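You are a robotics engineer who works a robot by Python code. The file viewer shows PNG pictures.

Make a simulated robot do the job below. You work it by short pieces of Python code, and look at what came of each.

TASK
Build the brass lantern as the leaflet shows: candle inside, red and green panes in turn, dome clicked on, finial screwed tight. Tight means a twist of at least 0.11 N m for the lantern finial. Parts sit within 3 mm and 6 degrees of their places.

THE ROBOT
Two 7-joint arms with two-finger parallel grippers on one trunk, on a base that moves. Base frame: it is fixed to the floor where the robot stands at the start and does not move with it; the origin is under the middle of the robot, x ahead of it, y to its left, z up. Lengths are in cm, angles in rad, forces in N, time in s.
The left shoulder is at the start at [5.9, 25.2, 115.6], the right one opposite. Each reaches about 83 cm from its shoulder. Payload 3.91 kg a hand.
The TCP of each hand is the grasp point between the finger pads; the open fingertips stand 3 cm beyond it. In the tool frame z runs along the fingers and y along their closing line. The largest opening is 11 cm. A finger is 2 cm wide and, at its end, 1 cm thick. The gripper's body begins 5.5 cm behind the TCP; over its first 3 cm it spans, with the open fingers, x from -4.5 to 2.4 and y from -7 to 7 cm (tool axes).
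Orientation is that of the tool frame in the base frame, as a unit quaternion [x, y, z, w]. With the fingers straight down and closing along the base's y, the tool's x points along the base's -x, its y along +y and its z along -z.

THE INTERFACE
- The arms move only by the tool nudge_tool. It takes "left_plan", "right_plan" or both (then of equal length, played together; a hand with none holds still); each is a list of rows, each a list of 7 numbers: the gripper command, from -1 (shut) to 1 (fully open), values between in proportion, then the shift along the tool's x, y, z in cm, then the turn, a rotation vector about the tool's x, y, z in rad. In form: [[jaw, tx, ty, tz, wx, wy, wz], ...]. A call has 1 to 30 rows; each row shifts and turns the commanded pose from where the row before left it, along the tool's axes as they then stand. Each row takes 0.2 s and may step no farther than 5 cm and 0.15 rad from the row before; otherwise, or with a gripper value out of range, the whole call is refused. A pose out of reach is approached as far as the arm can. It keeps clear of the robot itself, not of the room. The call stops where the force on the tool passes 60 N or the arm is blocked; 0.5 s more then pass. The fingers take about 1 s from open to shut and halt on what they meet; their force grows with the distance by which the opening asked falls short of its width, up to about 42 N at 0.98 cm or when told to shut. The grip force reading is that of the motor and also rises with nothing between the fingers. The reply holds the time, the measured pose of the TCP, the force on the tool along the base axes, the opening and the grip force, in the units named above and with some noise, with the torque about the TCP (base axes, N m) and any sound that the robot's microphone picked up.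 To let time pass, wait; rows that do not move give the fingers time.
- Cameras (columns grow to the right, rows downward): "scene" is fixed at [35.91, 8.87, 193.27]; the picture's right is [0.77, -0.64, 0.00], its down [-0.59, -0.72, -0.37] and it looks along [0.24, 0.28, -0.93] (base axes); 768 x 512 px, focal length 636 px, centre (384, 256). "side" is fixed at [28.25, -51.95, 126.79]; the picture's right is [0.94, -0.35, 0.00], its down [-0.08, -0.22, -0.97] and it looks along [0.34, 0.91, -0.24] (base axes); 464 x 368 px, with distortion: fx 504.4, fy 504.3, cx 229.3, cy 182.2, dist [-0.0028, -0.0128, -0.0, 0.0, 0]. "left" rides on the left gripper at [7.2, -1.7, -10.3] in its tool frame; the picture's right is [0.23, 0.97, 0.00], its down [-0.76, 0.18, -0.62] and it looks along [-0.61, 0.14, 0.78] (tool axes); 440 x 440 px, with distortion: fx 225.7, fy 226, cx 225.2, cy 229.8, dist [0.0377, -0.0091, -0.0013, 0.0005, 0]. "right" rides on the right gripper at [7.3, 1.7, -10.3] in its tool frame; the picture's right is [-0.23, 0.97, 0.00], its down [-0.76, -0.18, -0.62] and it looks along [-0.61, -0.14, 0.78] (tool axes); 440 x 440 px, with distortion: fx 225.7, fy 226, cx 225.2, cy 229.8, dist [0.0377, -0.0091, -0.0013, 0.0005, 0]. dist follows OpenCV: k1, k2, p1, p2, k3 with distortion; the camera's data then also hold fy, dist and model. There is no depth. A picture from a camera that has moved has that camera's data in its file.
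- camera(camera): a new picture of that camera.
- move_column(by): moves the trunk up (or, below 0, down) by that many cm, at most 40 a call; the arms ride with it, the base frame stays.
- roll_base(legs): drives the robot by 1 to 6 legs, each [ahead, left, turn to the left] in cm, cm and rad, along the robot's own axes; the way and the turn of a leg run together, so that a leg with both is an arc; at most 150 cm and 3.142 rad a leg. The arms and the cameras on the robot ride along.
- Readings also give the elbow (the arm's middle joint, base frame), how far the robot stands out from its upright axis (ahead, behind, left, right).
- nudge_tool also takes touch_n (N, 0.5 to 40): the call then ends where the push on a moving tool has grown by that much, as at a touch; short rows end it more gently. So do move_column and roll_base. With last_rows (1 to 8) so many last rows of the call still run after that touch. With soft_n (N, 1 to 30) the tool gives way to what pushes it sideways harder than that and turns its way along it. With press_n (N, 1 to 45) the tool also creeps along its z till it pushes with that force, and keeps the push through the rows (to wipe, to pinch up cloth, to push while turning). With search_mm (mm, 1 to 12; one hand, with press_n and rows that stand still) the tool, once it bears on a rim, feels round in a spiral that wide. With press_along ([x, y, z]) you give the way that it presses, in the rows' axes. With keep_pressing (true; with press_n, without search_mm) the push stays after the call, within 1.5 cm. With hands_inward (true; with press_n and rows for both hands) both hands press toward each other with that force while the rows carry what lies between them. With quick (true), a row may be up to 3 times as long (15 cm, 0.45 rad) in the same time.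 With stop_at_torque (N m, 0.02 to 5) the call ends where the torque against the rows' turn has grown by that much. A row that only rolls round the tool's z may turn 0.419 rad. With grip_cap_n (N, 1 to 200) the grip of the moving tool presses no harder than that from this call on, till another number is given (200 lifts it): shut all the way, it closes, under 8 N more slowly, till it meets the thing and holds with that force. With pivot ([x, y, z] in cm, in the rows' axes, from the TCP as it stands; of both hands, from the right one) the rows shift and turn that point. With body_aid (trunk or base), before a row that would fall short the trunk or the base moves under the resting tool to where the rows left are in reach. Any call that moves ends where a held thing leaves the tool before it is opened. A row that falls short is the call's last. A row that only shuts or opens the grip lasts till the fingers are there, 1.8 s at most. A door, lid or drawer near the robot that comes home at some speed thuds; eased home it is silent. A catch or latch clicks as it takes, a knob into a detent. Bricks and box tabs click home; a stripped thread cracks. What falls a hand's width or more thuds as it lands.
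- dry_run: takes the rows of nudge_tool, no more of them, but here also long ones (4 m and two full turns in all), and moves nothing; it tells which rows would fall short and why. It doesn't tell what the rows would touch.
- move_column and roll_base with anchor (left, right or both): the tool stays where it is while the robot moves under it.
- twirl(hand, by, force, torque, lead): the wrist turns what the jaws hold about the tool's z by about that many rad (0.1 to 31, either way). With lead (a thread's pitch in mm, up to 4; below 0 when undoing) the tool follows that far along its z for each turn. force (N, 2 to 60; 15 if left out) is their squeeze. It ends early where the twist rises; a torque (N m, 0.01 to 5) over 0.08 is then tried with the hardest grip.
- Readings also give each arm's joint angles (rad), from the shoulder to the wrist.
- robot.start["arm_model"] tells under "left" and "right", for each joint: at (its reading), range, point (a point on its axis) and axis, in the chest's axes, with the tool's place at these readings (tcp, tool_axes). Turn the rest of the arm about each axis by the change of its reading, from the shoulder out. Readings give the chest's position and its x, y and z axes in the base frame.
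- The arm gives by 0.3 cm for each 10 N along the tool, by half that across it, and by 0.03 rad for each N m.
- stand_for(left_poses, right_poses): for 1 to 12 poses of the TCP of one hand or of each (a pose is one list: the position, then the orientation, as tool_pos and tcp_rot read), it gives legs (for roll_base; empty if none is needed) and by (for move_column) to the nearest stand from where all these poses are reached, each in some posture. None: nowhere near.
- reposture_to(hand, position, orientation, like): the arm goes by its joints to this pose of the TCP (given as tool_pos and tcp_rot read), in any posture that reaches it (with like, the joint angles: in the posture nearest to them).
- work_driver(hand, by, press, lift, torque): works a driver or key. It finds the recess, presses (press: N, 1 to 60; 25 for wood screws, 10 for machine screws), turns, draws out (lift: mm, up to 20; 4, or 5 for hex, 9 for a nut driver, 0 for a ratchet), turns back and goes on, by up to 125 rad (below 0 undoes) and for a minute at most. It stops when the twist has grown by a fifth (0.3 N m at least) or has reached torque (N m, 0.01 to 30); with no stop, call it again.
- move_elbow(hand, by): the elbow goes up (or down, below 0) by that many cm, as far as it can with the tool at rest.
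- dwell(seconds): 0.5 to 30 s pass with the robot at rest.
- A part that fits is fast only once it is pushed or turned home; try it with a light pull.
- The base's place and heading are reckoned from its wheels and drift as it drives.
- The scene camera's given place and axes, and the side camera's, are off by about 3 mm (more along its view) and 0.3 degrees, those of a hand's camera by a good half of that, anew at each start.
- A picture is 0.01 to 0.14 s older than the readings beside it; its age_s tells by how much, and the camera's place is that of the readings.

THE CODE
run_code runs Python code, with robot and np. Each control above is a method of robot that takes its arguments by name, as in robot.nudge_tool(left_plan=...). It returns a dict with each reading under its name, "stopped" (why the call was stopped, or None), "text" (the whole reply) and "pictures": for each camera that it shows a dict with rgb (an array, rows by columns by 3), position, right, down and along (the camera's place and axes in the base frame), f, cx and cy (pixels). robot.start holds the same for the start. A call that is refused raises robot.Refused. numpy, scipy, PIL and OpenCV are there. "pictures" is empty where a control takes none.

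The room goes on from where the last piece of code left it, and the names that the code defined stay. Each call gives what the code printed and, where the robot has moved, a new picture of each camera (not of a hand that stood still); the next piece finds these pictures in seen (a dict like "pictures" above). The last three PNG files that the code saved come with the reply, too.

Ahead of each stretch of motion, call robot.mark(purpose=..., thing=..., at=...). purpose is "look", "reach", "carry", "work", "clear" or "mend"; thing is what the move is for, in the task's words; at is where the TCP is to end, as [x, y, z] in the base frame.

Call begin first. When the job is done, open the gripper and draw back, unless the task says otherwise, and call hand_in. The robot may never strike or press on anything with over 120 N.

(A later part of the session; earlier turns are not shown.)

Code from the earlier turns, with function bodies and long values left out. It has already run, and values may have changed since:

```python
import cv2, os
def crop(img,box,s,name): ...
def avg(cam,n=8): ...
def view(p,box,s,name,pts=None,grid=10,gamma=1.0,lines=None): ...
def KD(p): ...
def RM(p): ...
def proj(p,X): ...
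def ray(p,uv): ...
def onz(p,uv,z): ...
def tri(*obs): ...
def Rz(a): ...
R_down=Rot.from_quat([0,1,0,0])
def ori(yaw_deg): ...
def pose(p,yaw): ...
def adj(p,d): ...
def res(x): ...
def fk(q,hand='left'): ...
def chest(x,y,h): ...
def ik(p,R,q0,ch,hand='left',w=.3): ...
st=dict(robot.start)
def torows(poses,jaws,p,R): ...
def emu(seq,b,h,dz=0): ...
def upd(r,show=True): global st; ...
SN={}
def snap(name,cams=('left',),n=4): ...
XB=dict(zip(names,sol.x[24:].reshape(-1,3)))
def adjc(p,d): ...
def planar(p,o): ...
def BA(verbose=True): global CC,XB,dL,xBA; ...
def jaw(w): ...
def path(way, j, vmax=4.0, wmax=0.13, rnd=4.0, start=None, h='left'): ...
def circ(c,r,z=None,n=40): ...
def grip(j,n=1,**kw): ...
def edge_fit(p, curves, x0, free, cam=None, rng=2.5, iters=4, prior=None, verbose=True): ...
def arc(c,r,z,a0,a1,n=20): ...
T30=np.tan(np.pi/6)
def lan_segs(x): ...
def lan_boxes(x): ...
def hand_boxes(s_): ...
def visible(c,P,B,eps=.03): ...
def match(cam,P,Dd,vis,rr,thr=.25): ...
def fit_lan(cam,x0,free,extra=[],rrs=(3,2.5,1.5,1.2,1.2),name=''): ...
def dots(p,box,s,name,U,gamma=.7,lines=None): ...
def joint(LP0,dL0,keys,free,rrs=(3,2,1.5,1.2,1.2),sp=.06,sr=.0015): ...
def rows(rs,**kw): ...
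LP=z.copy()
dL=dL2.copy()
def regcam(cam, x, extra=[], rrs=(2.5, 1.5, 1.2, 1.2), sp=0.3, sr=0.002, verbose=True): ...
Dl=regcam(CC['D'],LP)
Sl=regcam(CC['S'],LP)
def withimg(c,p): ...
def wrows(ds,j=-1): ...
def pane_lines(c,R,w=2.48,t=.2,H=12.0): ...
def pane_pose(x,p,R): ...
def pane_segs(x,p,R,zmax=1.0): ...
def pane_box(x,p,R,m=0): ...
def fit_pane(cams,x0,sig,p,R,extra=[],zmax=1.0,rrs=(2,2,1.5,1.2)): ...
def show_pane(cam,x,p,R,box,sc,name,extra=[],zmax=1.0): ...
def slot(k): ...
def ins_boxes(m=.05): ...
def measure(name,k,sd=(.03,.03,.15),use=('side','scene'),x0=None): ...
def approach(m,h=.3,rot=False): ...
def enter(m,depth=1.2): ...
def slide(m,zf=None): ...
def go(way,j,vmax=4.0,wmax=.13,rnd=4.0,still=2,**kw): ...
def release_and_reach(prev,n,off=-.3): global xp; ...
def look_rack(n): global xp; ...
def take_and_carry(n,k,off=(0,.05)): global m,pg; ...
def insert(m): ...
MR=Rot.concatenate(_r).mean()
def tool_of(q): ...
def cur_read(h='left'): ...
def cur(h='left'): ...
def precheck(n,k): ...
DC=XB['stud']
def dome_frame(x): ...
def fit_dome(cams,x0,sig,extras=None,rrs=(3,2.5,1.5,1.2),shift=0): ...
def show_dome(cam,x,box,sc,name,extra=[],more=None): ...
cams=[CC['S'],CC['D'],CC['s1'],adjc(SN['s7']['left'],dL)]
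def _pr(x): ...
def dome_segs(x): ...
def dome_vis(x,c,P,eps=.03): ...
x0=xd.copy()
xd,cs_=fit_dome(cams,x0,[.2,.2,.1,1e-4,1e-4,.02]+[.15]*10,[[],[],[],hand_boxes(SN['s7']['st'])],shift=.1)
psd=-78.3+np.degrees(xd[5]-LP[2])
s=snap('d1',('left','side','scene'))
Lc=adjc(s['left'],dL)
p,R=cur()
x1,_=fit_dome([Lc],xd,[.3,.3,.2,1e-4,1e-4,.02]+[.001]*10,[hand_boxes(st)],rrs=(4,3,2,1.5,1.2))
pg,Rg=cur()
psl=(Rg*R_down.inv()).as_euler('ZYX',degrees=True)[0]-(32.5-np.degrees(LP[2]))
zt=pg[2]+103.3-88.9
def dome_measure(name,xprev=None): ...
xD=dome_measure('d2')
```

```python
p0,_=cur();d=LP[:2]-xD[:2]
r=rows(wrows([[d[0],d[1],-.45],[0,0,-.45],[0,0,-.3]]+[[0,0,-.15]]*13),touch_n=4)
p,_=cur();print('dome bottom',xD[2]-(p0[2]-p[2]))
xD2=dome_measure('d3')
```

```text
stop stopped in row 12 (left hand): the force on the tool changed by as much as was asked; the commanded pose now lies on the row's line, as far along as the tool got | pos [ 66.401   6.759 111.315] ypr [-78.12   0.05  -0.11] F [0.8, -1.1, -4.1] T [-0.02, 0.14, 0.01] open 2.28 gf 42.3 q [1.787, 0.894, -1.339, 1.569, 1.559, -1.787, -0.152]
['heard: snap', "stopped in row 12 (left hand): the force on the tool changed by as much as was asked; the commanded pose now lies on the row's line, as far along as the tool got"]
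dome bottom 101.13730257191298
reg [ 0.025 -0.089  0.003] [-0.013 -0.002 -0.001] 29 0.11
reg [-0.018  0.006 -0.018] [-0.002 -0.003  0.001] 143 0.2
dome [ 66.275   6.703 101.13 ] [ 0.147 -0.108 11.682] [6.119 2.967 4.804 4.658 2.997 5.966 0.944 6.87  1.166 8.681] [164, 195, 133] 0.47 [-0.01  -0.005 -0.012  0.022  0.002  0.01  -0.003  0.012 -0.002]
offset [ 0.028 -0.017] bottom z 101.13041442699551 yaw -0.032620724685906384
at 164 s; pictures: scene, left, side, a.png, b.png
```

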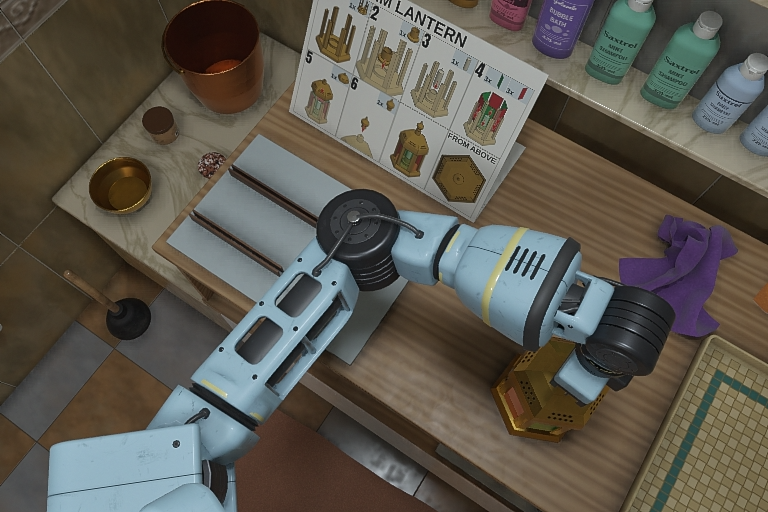

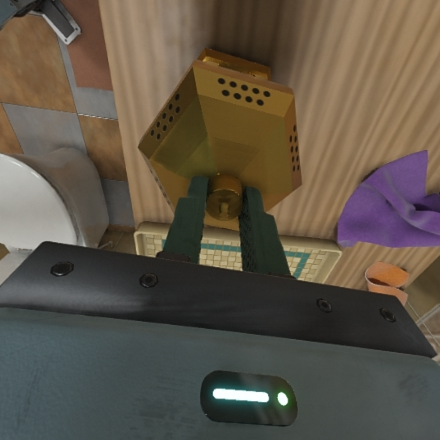

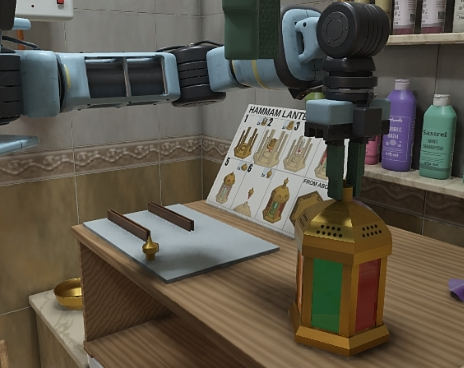

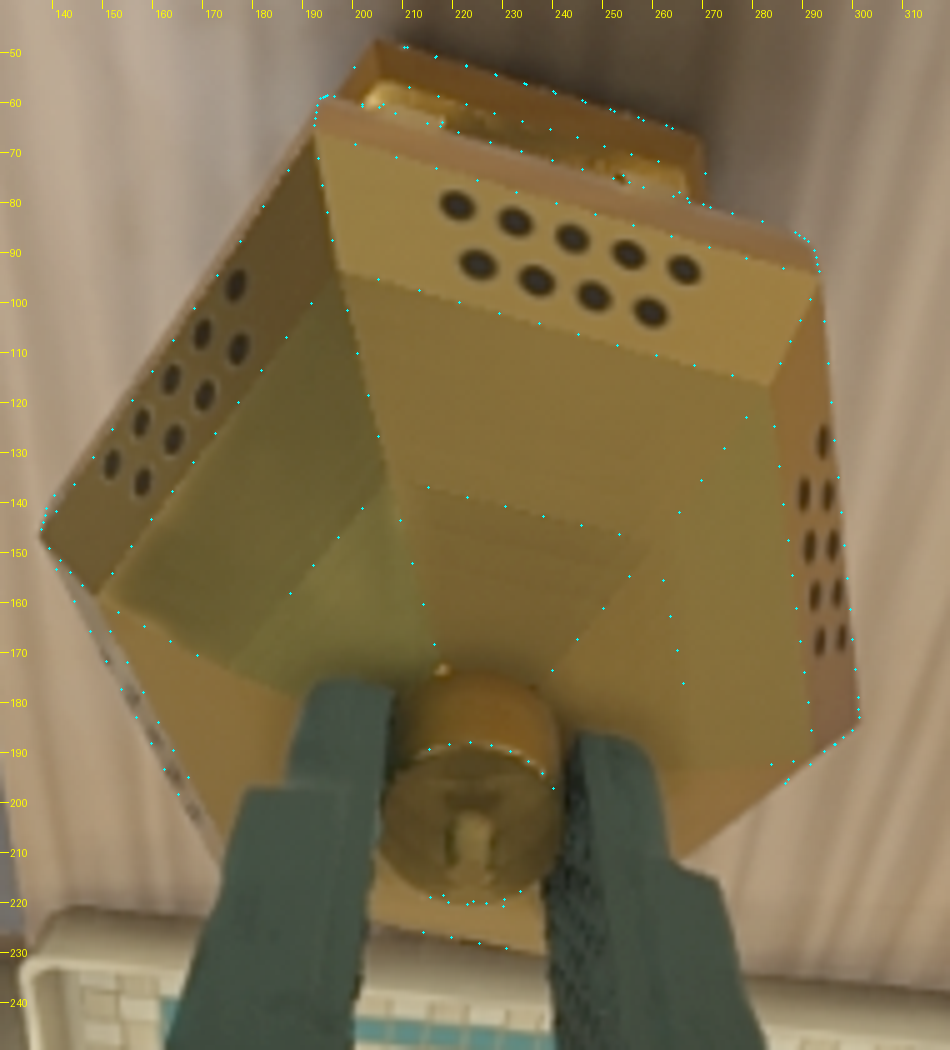

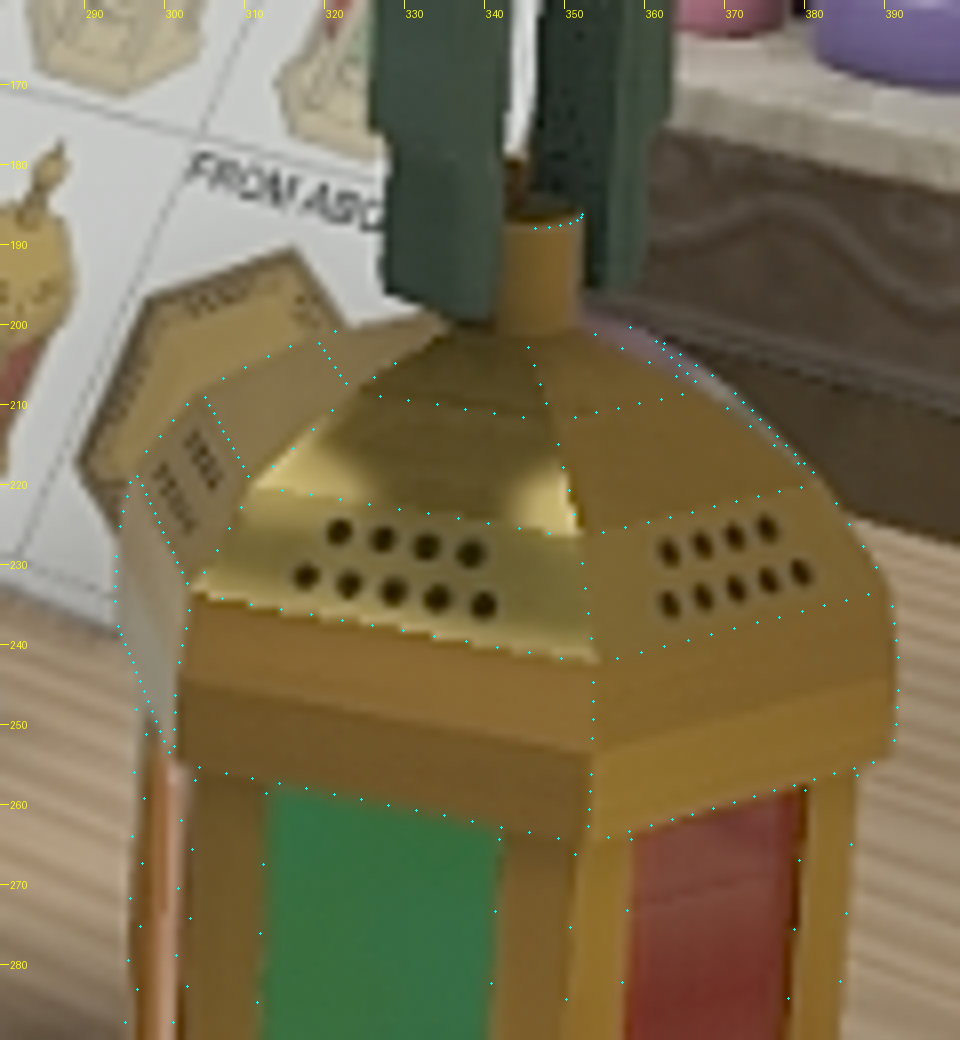

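```python
p,_=cur();robot.mark(purpose='work',thing='dome',at=list(p))
r=rows([[-1,0,0,0,0,0,0]]*4,press_n=15)
p1,_=cur();xD3=dome_measure('d4')
r=rows([[-1,0,0,-.1,0,0,0]]*3+[[-1,0,0,0,0,0,0]]*3)
xD4=dome_measure('d5')
```

```text
stop None | pos [ 66.334   6.78  111.411] ypr [-78.09  -0.27   0.04] F [-0.9, 0.8, 13.0] T [0.05, 0.17, 0.0] open 2.28 gf 42.2 q [1.782, 0.892, -1.333, 1.567, 1.553, -1.784, -0.155]
['left_mean force: [-0.45, -0.82, 11.41]']
reg [ 0.031 -0.075 -0.003] [-0.011 -0.001 -0.   ] 29 0.19
reg [-0.019  0.006 -0.017] [-0.002 -0.003  0.001] 141 0.2
dome [ 66.245   6.71  101.179] [ 0.264 -0.127 11.721] [6.119 2.967 4.804 4.658 2.997 5.966 0.944 6.87  1.166 8.681] [162, 192, 134] 0.47 [ 0.003 -0.004  0.023  0.005 -0.029  0.014 -0.008  0.02  -0.003]
offset [-0.002 -0.011] bottom z 101.17852992733847 yaw 0.006079053909505869
stop None | pos [ 66.334   6.779 111.412] ypr [-78.09  -0.28   0.04] F [-1.4, -1.0, 6.3] T [-0.02, 0.14, 0.03] open 2.28 gf 42.0 q [1.78, 0.894, -1.332, 1.571, 1.553, -1.785, -0.154]
['left_mean force: [-1.5, -0.54, 6.04]']
reg [ 0.026 -0.077 -0.008] [-0.011 -0.002 -0.   ] 30 0.19
reg [-0.019  0.006 -0.019] [-0.002 -0.003  0.001] 144 0.2
dome [ 66.243   6.706 101.172] [ 0.217 -0.097 11.735] [6.119 2.967 4.804 4.658 2.997 5.966 0.944 6.87  1.166 8.681] [164, 191, 132] 0.47 [ 0.009 -0.002  0.019  0.004 -0.025  0.014 -0.01   0.024 -0.004]
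offset [-0.004 -0.015] bottom z 101.17246049879938 yaw 0.02050108084701543
at 166 s; pictures: scene, side, a.png, b.png
```

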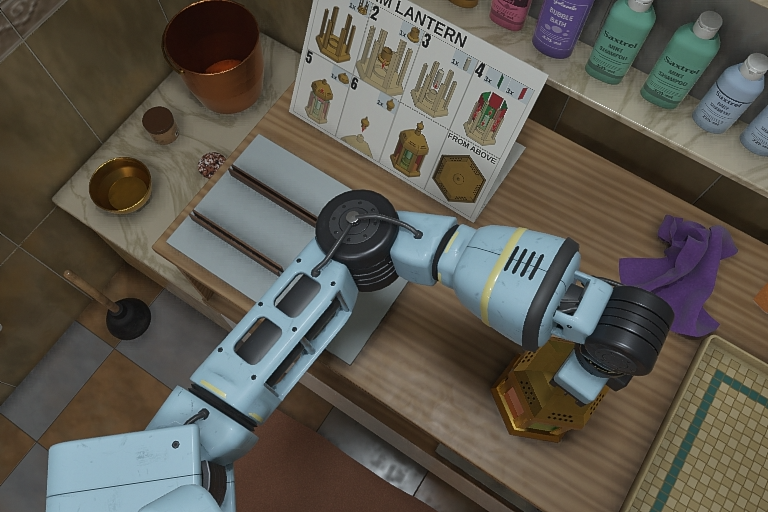

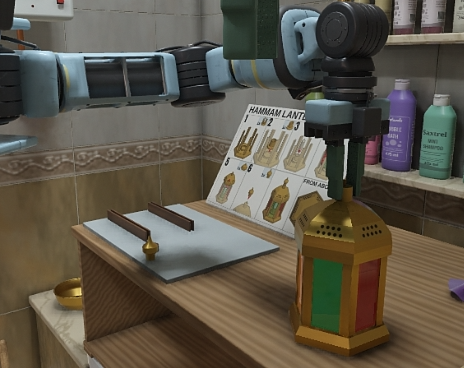

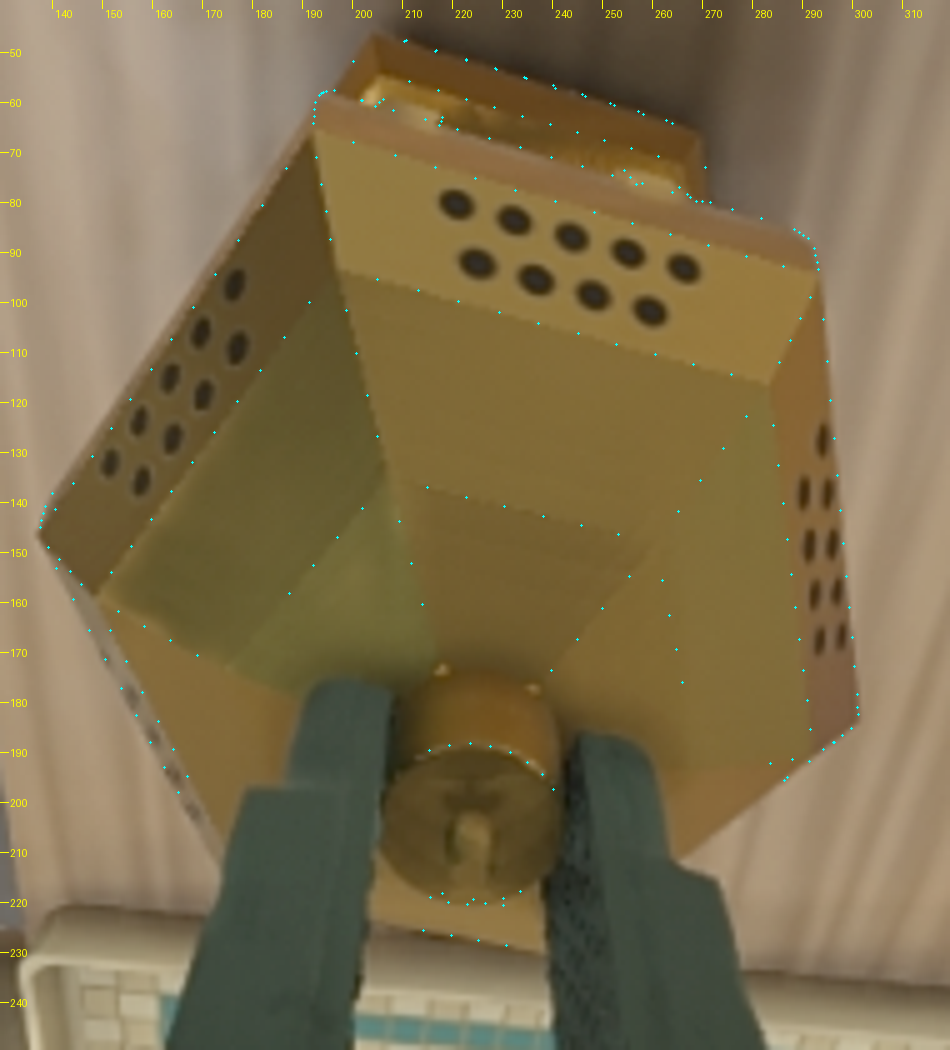

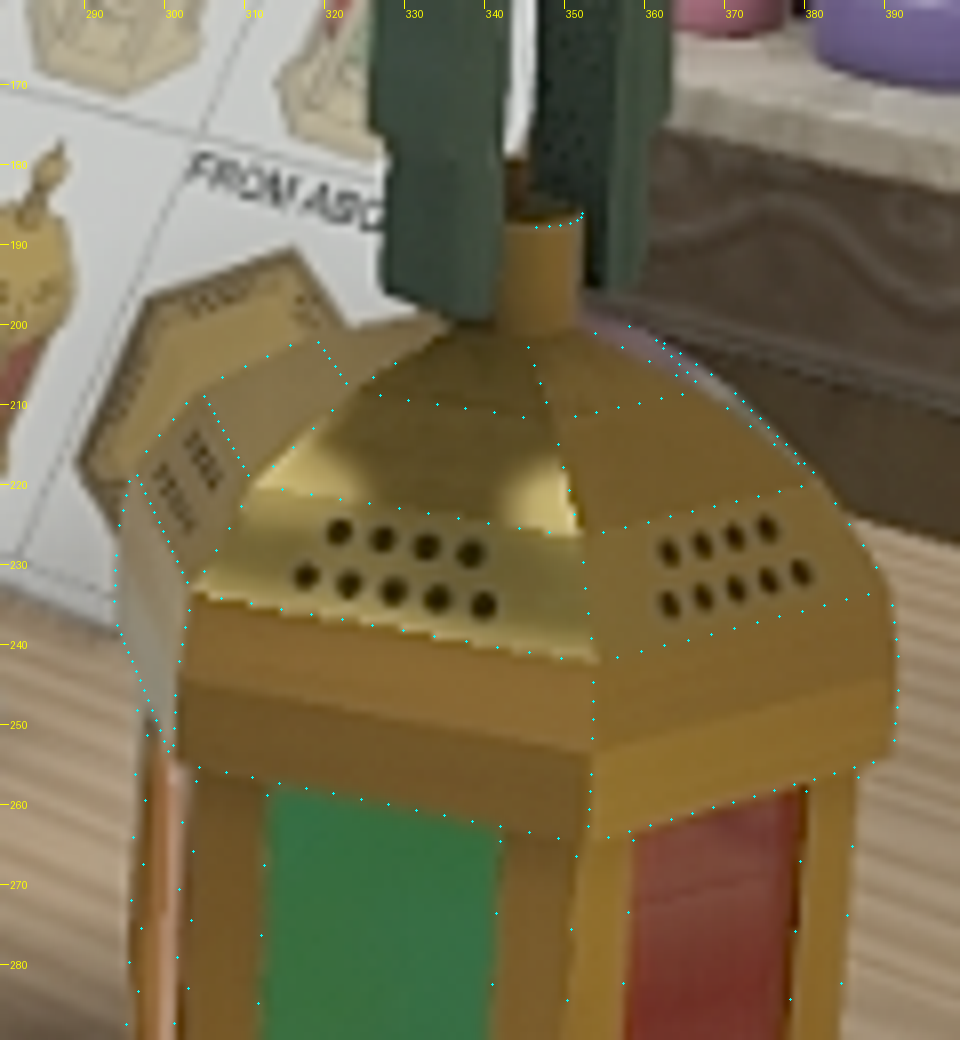

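```python
r=rows([[-1,0,0,-.12,0,0,0]]*4+[[-1,0,0,0,0,0,0]]*3)
xD4=dome_measure('d6')
os.remove('a.png');os.remove('b.png')
```

```text
stop None | pos [ 66.332   6.78  111.41 ] ypr [-78.09  -0.27   0.04] F [-1.3, -1.5, -3.2] T [-0.11, -0.04, -0.04] open 2.28 gf 42.2 q [1.782, 0.895, -1.33, 1.573, 1.553, -1.785, -0.152]
['left_mean force: [-2.28, -1.89, -3.53]']
reg [ 0.052 -0.073 -0.001] [-0.013  0.002  0.   ] 31 0.17
reg [-0.018  0.007 -0.018] [-0.002 -0.003  0.001] 144 0.19
dome [ 66.253   6.711 101.173] [ 0.216 -0.099 11.721] [6.119 2.968 4.804 4.658 2.997 5.966 0.944 6.87  1.166 8.681] [164, 190, 132] 0.47 [-0.004 -0.008  0.018  0.009 -0.027  0.014 -0.005  0.017 -0.002]
offset [ 0.006 -0.009] bottom z 101.17331580985581 yaw 0.00595141719623968
at 168 s; pictures: scene, side
```

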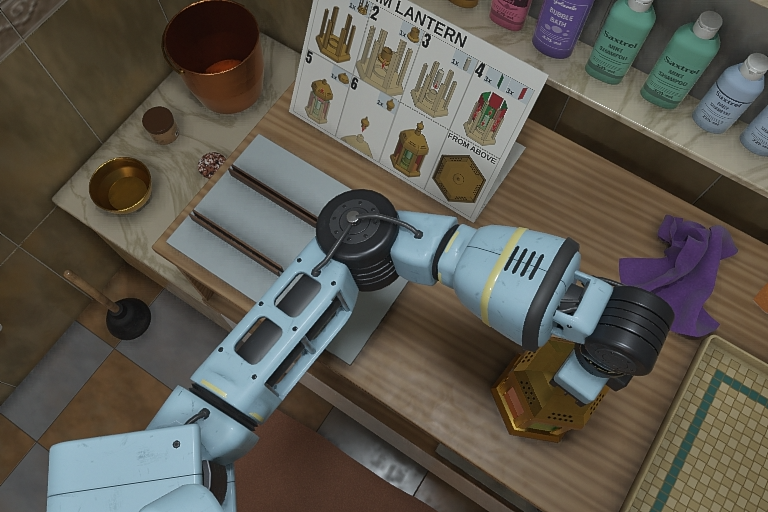

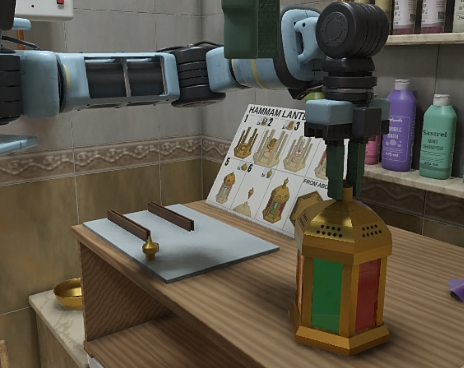

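```python
dL_old=dL.copy();dL[:3]+=MR.inv().apply([.09,.10,0])
p,R=cur();robot.mark(purpose='clear',thing='dome',at=[p[0],p[1],116])
grip(jaw(4.4))
fn=XB['finial'].copy();p,R=cur()
robot.mark(purpose='reach',thing='finial',at=[fn[0],fn[1],93.2])
go([([p[0],p[1],117.5],R),([fn[0],fn[1],104],ori(70)),([fn[0],fn[1],96.5],ori(70))],jaw(4.6),wmax=.145,rnd=2.5)
s=snap('f1',('left','side','scene'),6);Lc=adjc(s['left'],dL)
view(s['side'],(130,225,170,265),20,'b.png',grid=5,gamma=.7,pts=proj(CC['D'],[[fn[0],fn[1],z] for z in (88.8,90,91,92,93,94)]));view(Lc,(180,130,270,230),10,'a.png',gamma=.7,pts=proj(Lc,[fn]))
```

```text
stop None | pos [ 66.496   6.883 111.304] ypr [-78.16   0.04  -0.17] F [0.4, 0.3, 0.2] T [-0.01, 0.01, -0.01] open 4.39 gf 0.1 q [1.782, 0.892, -1.332, 1.562, 1.557, -1.792, -0.159]
stop None | pos [44.631 40.133 96.458] ypr [70.16  0.03 -0.09] F [1.0, -0.8, 0.2] T [-0.01, -0.02, -0.02] open 4.7 gf 0.0 q [1.698, 2.171, -1.824, 2.379, 1.361, -1.292, 1.991]
['left_mean force: [-0.03, 0.24, -0.56]']
at 173 s; pictures: scene, left, side, b.png, a.png
```

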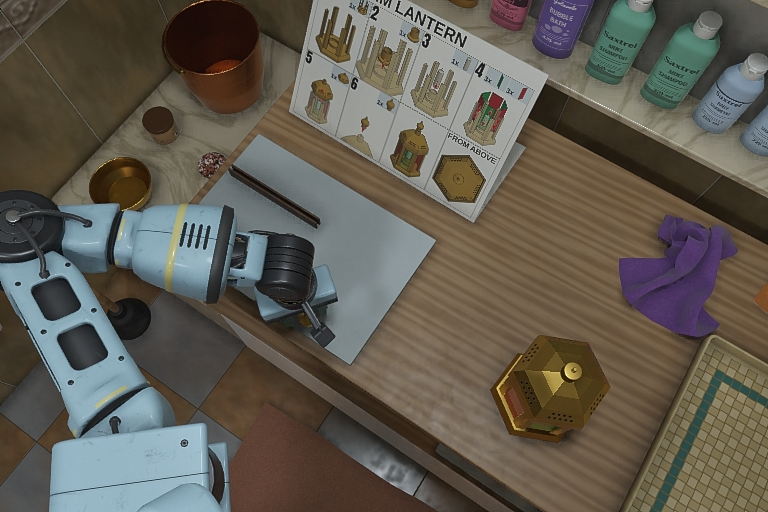

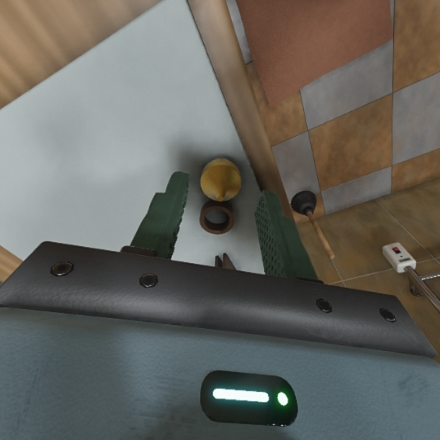

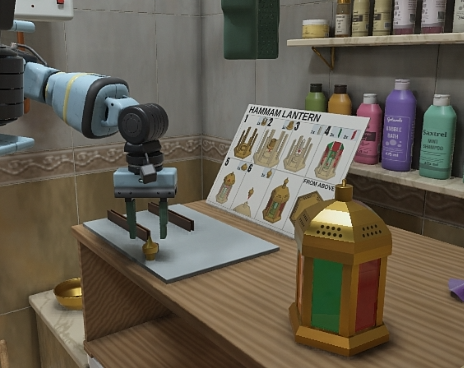

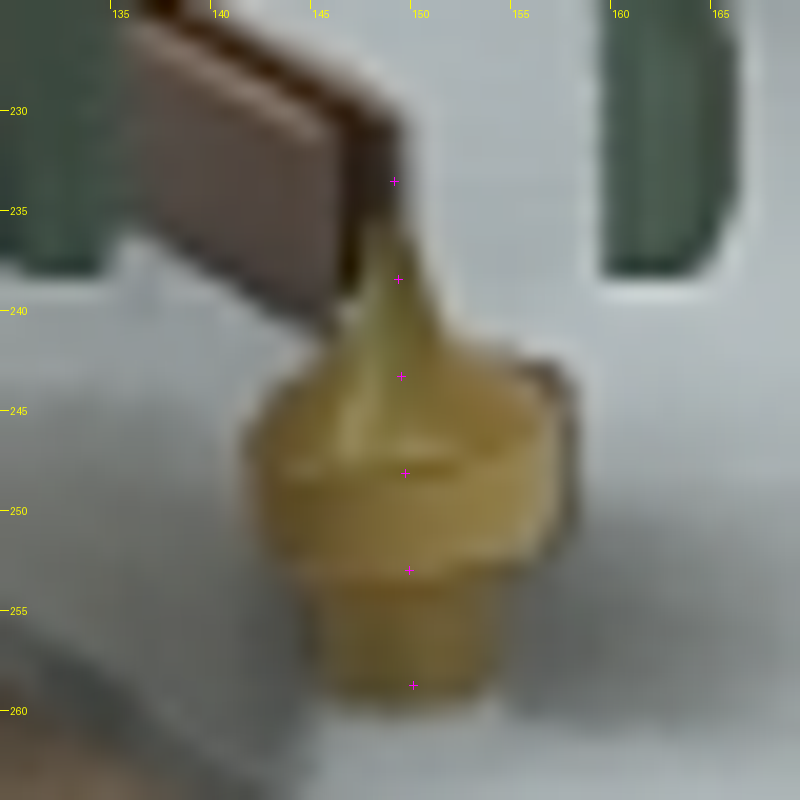

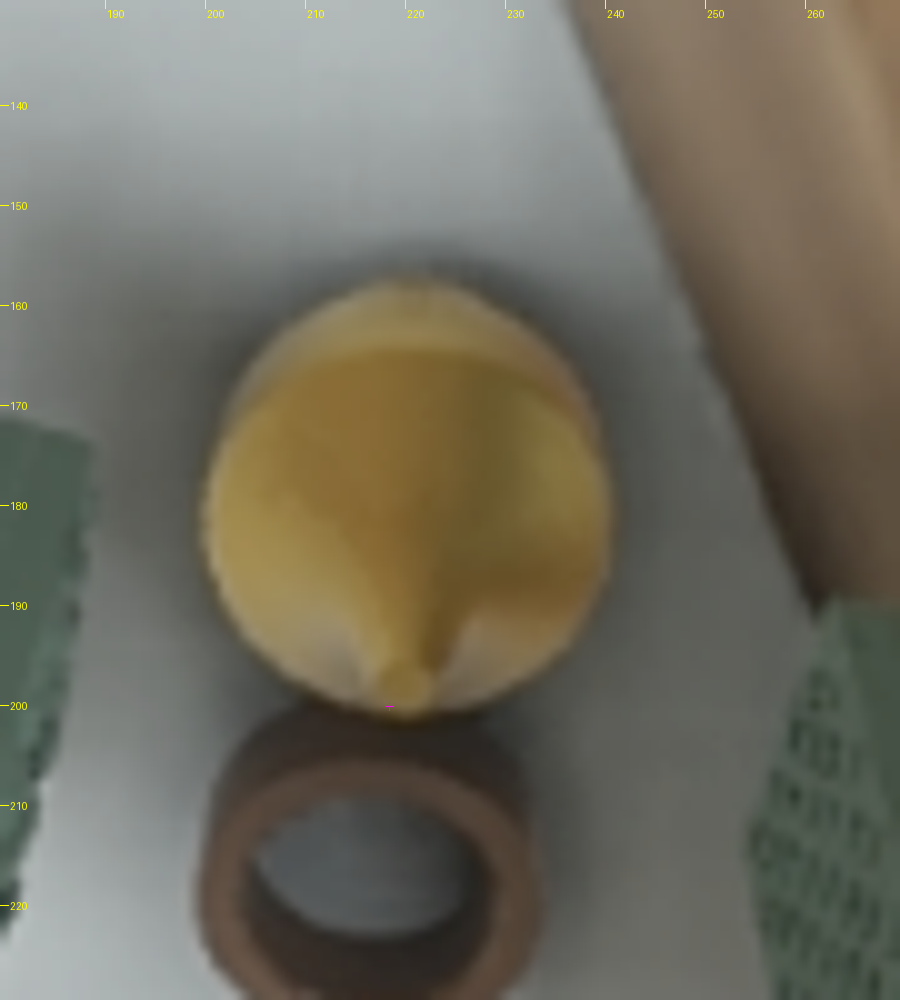

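```python
p,R=cur()
for z in (93.5,93.65,93.8):X=onz(Lc,(220,198.2),z);print(X,R.inv().apply(X-p))
for z in (91.1,91.3,91.5):
    xf=edge_fit(Lc,lambda x:[circ(x,x[2],z)],[*onz(Lc,(220,182.5),z)[:2],1.5],[0,1,2],cam=Lc,rng=2);print(R.inv().apply(np.r_[xf[:2],z]-p))
print(tri((Lc,(220,198.2)),(CC['D'],(148.9,235.3))),tri((Lc,(220,198.2)),(adjc(SN['s7']['left'],dL),(192.8,195))))
view(SN['d1']['left'],(0,0,100,90),9,'a.png',gamma=.7)
```

```text
[44.907 40.332 93.5  ] [-0.283 -0.188  2.958]
[44.893 40.245 93.65 ] [-0.195 -0.205  2.808]
[44.878 40.157 93.8  ] [-0.108 -0.221  2.658]
fit [44.942 40.452  1.542] n 40 / 41 med 0.21758032543767128
[-0.409 -0.176  5.358]
fit [44.925 40.352  1.52 ] n 40 / 41 med 0.2406354255348755
[-0.309 -0.195  5.158]
fit [44.909 40.253  1.502] n 40 / 41 med 0.15567808074933398
[-0.21  -0.214  4.958]
(array([44.902, 40.22 , 93.689]), [array([-0.2, -0. ]), array([-0.1,  0. ])]) (array([44.897, 40.213, 93.706]), [array([-0.1,  0. ]), array([-0.1, -0. ])])
at 173 s; pictures: a.png
```

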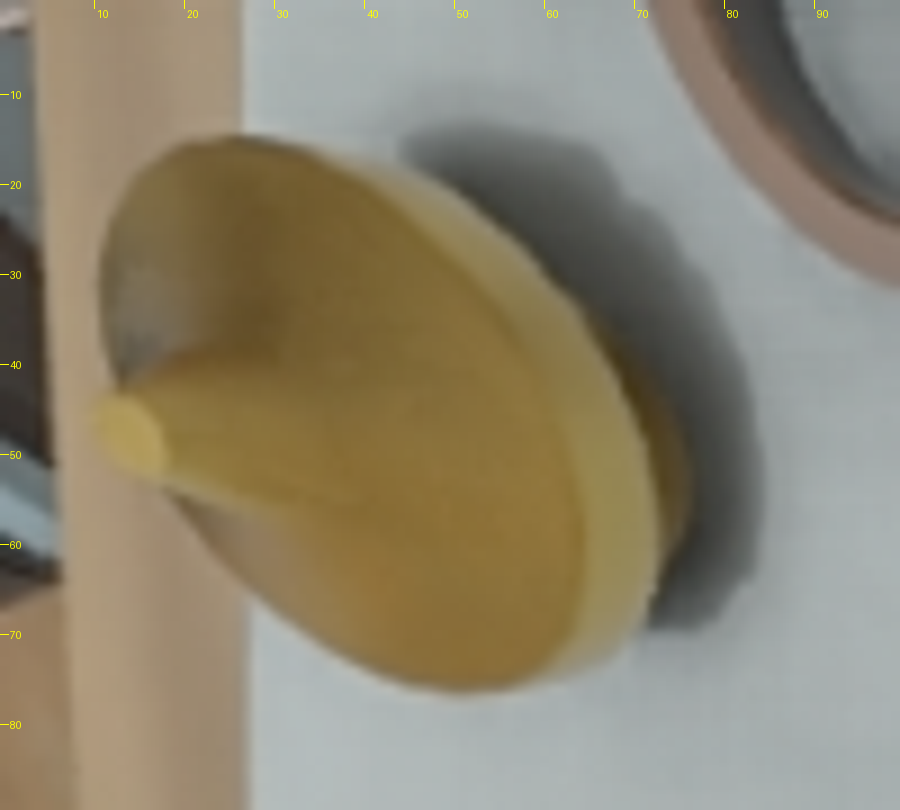

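```python
go([([44.90,40.22,93.05],ori(70))],jaw(4.2),vmax=1.5,still=1)
s=snap('f2',('left',),6);Lc=adjc(s['left'],dL);p,R=cur()
def fin_curves(x):
    return [circ(x,.17,x[2]+4.9,12),arc(x,1.48,x[2]+2.65,-20,160,16),arc(x,1.48,x[2]+2.65,200,280,10),arc(x,1.42,x[2]+1.8,195,225,5),arc(x,1.42,x[2]+1.8,255,285,5)]
xf=edge_fit(Lc,fin_curves,[44.9,40.22,88.8],[0,1],cam=Lc,rng=3);print(R.inv().apply(xf+[0,0,2]-p))
view(Lc,(185,160,265,250),10,'a.png',gamma=.7,lines=[proj(Lc,c) for c in fin_curves(xf)])
```

```text
stop None | pos [45.108 40.354 93.018] ypr [70.2   0.03 -0.1 ] F [-0.6, -0.6, -0.6] T [-0.02, -0.03, 0.01] open 4.18 gf 0.0 q [1.674, 2.117, -1.932, 2.327, 1.283, -1.183, 2.018]
fit [45.016 40.32  88.8  ] n 31 / 49 med 0.5167114427631457
[0.063 0.079 2.218]
at 175 s; pictures: scene, left, side, a.png
```

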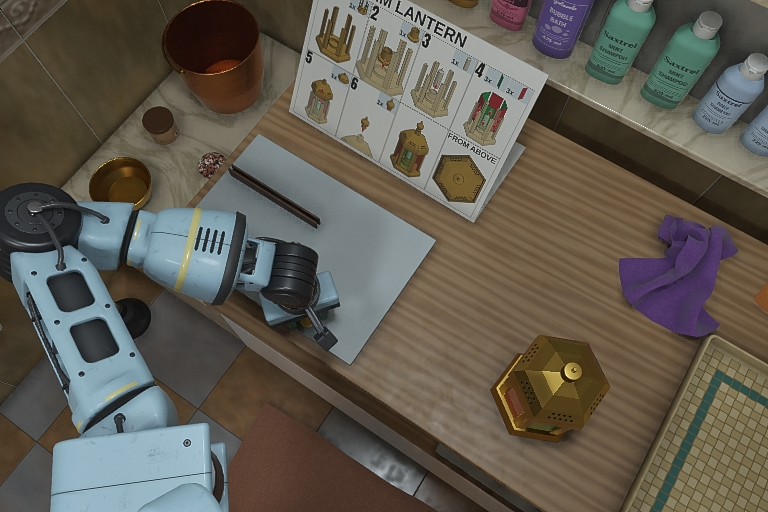

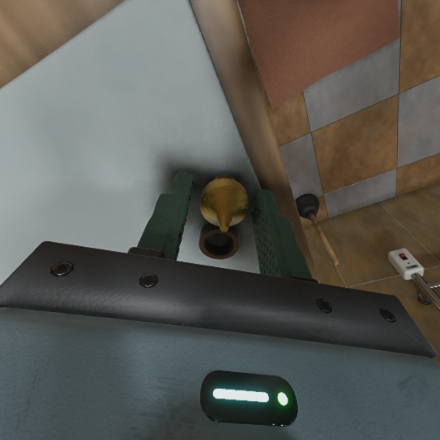

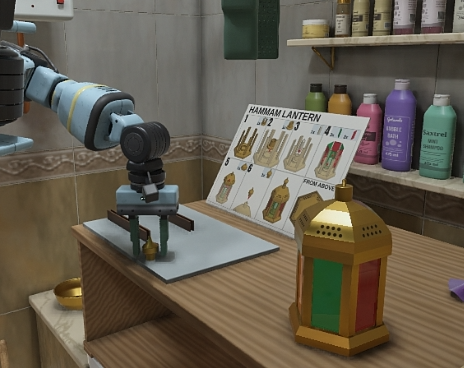

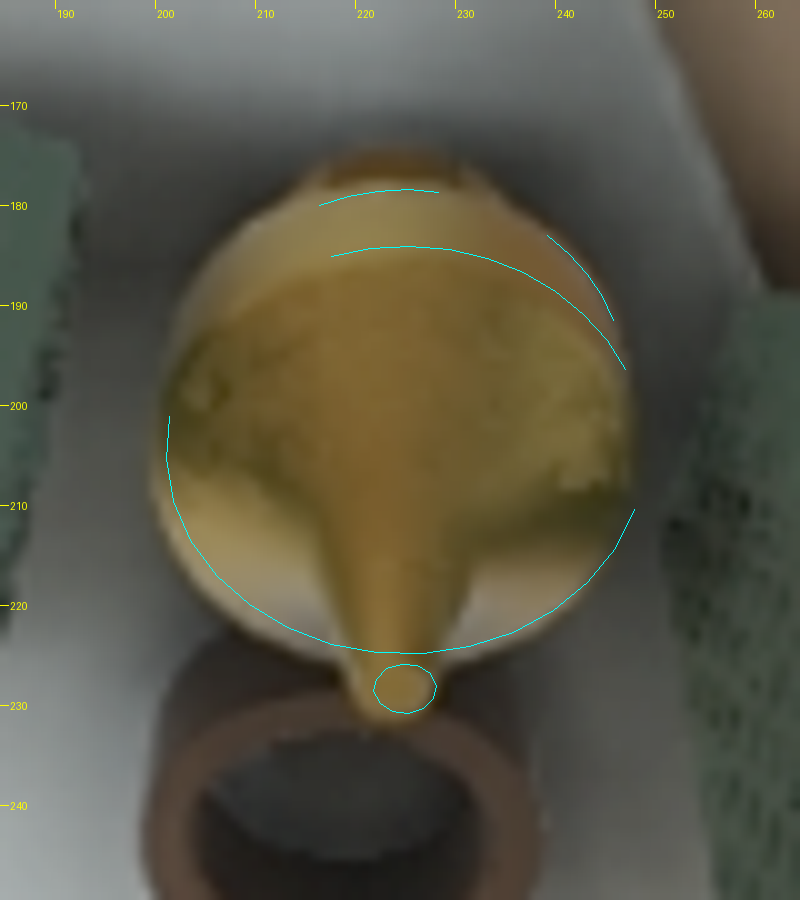

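```python
grip(-1,grip_cap_n=30)
assert 2.5<st['left_opening']<3.2
pg,Rg=cur();snap('f3',('left',))
robot.mark(purpose='carry',thing='finial',at=[66.25,6.9,114.8])
zt=pg[2]-88.8+111.45
go([([pg[0],pg[1],101],ori(70)),([66.25,6.9,118],ori(70)),([66.25,6.9,zt],ori(70))],-1,vmax=3.6,rnd=3,still=3)
s=snap('f4',('left','side','scene','right'),6);Lc=adjc(s['left'],dL)
view(Lc,(180,140,270,250),9,'a.png',gamma=.7);view(s['side'],(320,140,380,205),14,'b.png',grid=5,gamma=.7)
```

```text
stop None | pos [45.117 40.353 93.027] ypr [70.2   0.04 -0.1 ] F [0.4, -0.1, -0.2] T [-0.01, 0.02, 0.06] open 2.84 gf 26.6 q [1.674, 2.117, -1.932, 2.328, 1.283, -1.183, 2.018]
stop None | pos [ 66.178   6.662 115.659] ypr [69.78 -0.07  0.19] F [0.2, -0.8, -0.1] T [0.01, -0.01, -0.03] open 2.84 gf 26.0 q [1.929, 0.874, -1.408, 1.532, 1.641, -1.833, 2.429]
['left_mean force: [-0.01, 0.25, -0.71]']
at 180 s; pictures: scene, left, side, a.png, b.png
```

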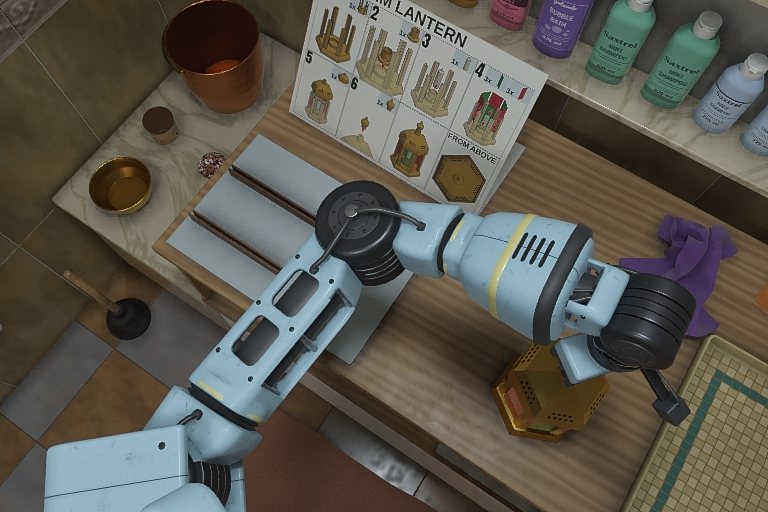

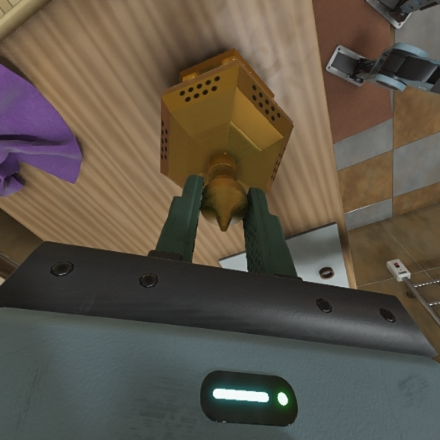

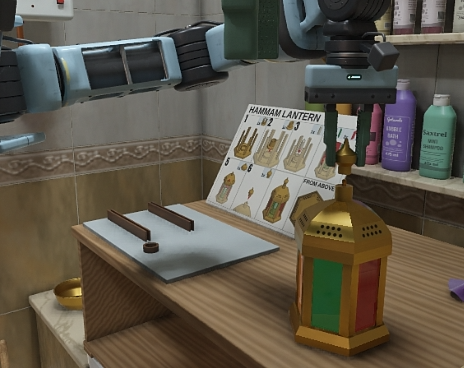

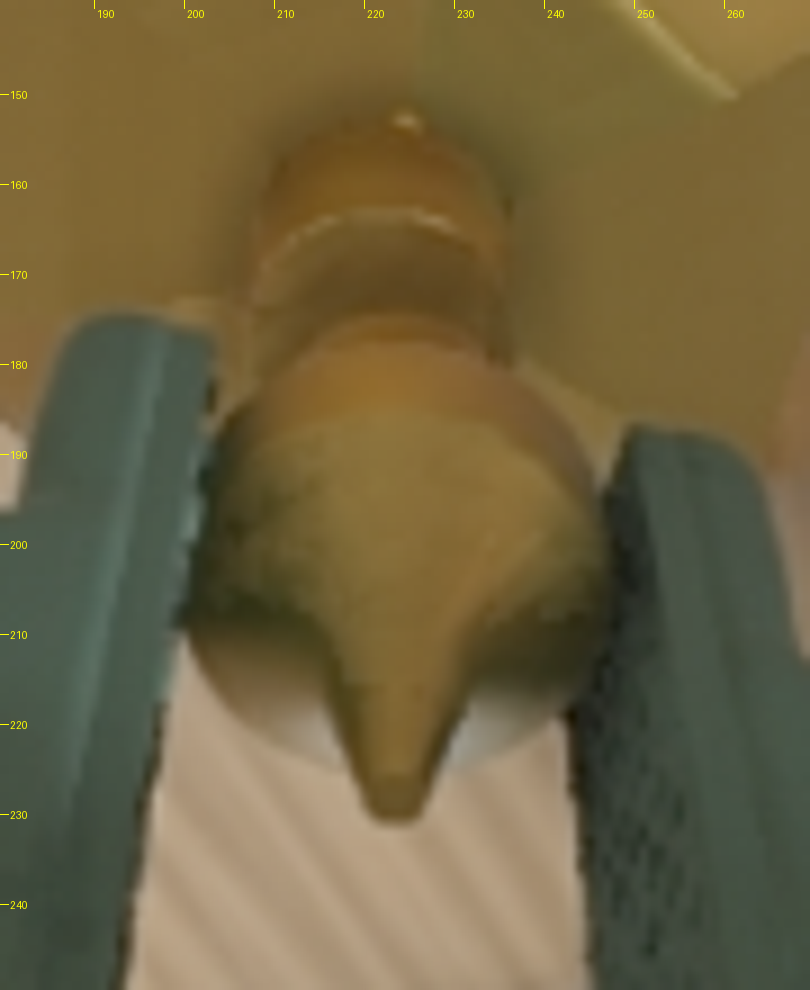

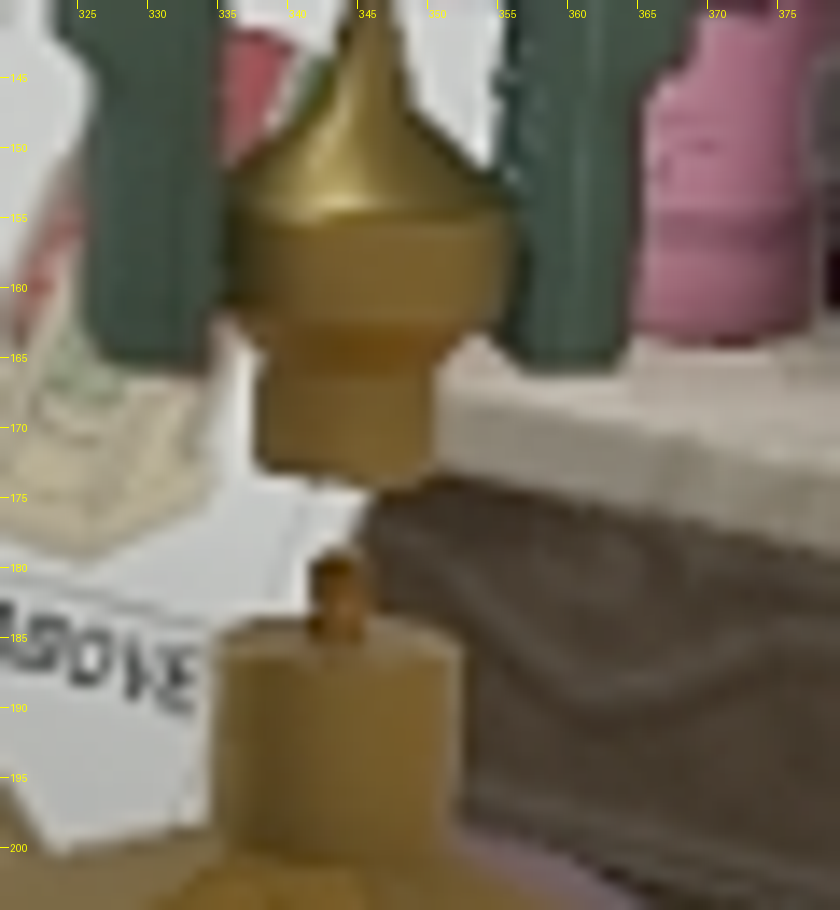

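```python
def fin_measure(name):
    s=SN[name];Lc=adjc(s['left'],dL);p,R=tool_of(s['left'])
    ex=hand_boxes(s['st'])+[(p,R,[-1.6,-1.6,-1],[1.6,1.6,2.8]),(p,R,[-.9,-.9,-1],[.9,.9,4.3])]
    x0=xD4.copy();x0[1]+=.15
    x,_=fit_dome([Lc],x0,[.3,.3,.2,.002,.002,.03]+[.001]*10,[ex],rrs=(4,3,2,1.5,1.2))
    top=dome_frame(x)[0]+dome_frame(x)[1].apply([0,0,8.68]);e=R.inv().apply(top-p);print('knob top in tool',e)
    show_dome(Lc,x,(150,45,305,240),6,'a.png',ex);return e,x
e,x=fin_measure('f4');p,R=cur()
ft=lambda z,r,a0,a1,x:p+R.apply(arc(x,r,z,a0,a1,10))
for z,r,a0,a1 in [(4.2,.88,-45,20),(-.7,.17,90,270)]:
    edge_fit(Lc,lambda x:[ft(z,r,a0,a1,x)],[0,0],[0,1],cam=Lc,rng=2)
d_=withimg(Dl,SN['f4']['side']);c=LP[:2]
view(d_,(325,135,365,205),14,'b.png',grid=5,gamma=.7,lines=[proj(d_,q) for q in (circ(c,1.166,109.85),circ(c,.3,110.7),circ(c,.88,111.55),circ(c,1.48,114.15),circ(c,.17,116.4))])
```

```text
dome [ 66.341   6.805 101.049] [ 0.167 -0.059 11.605] [6.119 2.967 4.804 4.658 2.997 5.966 0.944 6.87  1.166 8.681] [179] 0.37 
knob top in tool [-0.158 -0.124  5.93 ]
fit [ 0.039 -0.021] n 10 / 10 med 0.11921647689634148
fit [ 0.04  -0.019] n 10 / 10 med 0.09389899896472072
at 180 s; pictures: a.png, b.png
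```

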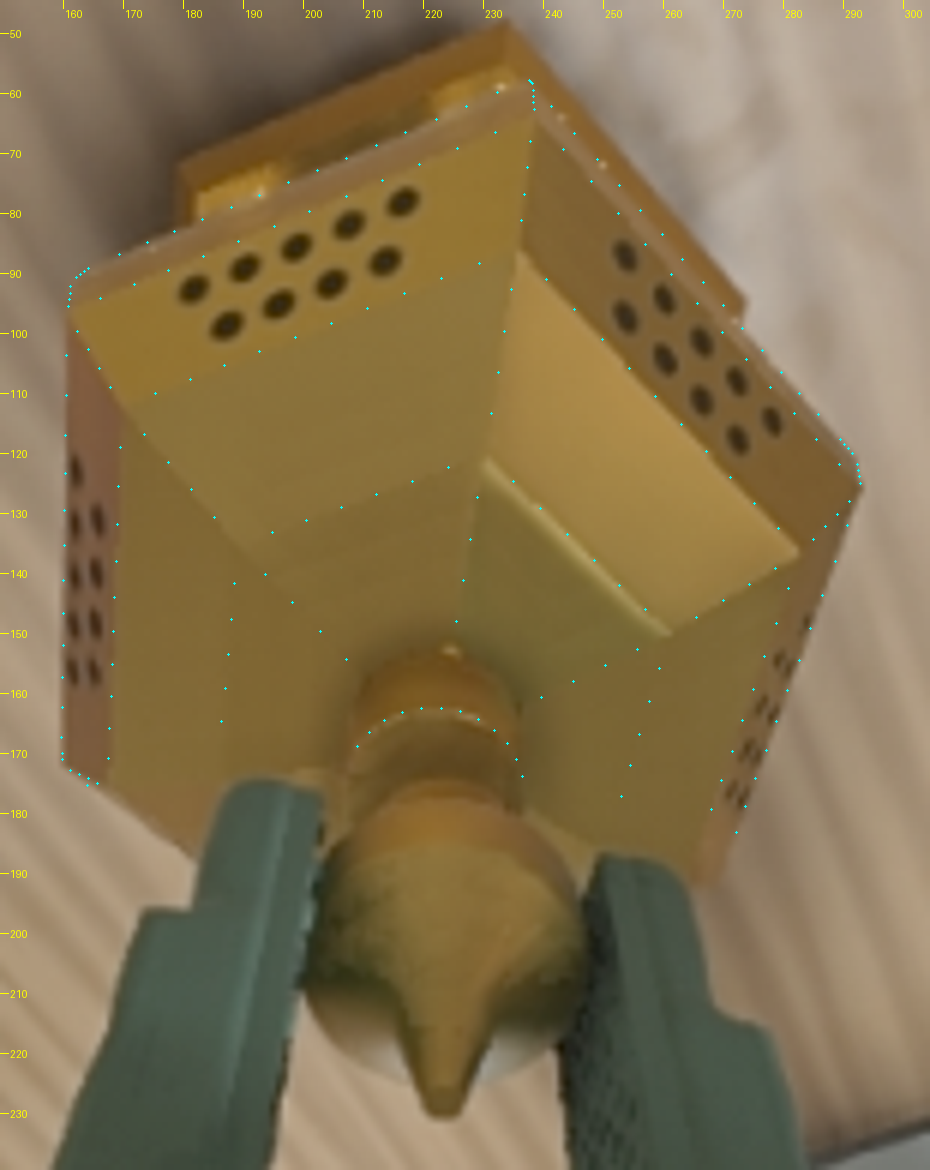

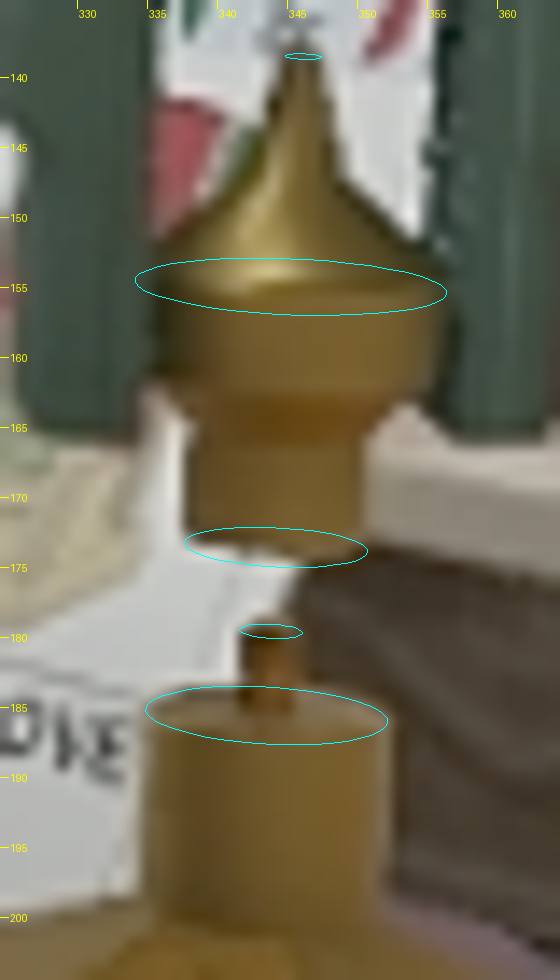

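```python
r=rows([[-1,-.19*f,-.09*f,.5*f,0,0,0] for f in (.5,.35,.15)]+[[-1,0,0,0,0,0,0]]*2,touch_n=3)
s=snap('f5',('left','side'),6);e,x=fin_measure('f5');view(s['side'],(320,140,380,205),12,'b.png',grid=5,gamma=.7)
```

```text
stop None | pos [ 66.315   7.002 115.163] ypr [69.87 -0.27  0.1 ] F [0.7, 0.0, -0.4] T [0.0, 0.0, 0.0] open 2.84 gf 26.6 q [1.918, 0.881, -1.41, 1.536, 1.634, -1.822, 2.424]
['left_mean force: [0.06, 0.5, -0.6]']
dome [ 66.368   6.984 101.148] [ 0.143 -0.173 11.683] [6.119 2.967 4.804 4.658 2.997 5.966 0.944 6.87  1.166 8.681] [175] 0.42 
knob top in tool [ 0.054 -0.048  5.335]
at 181 s; pictures: scene, left, side, a.png, b.png
```

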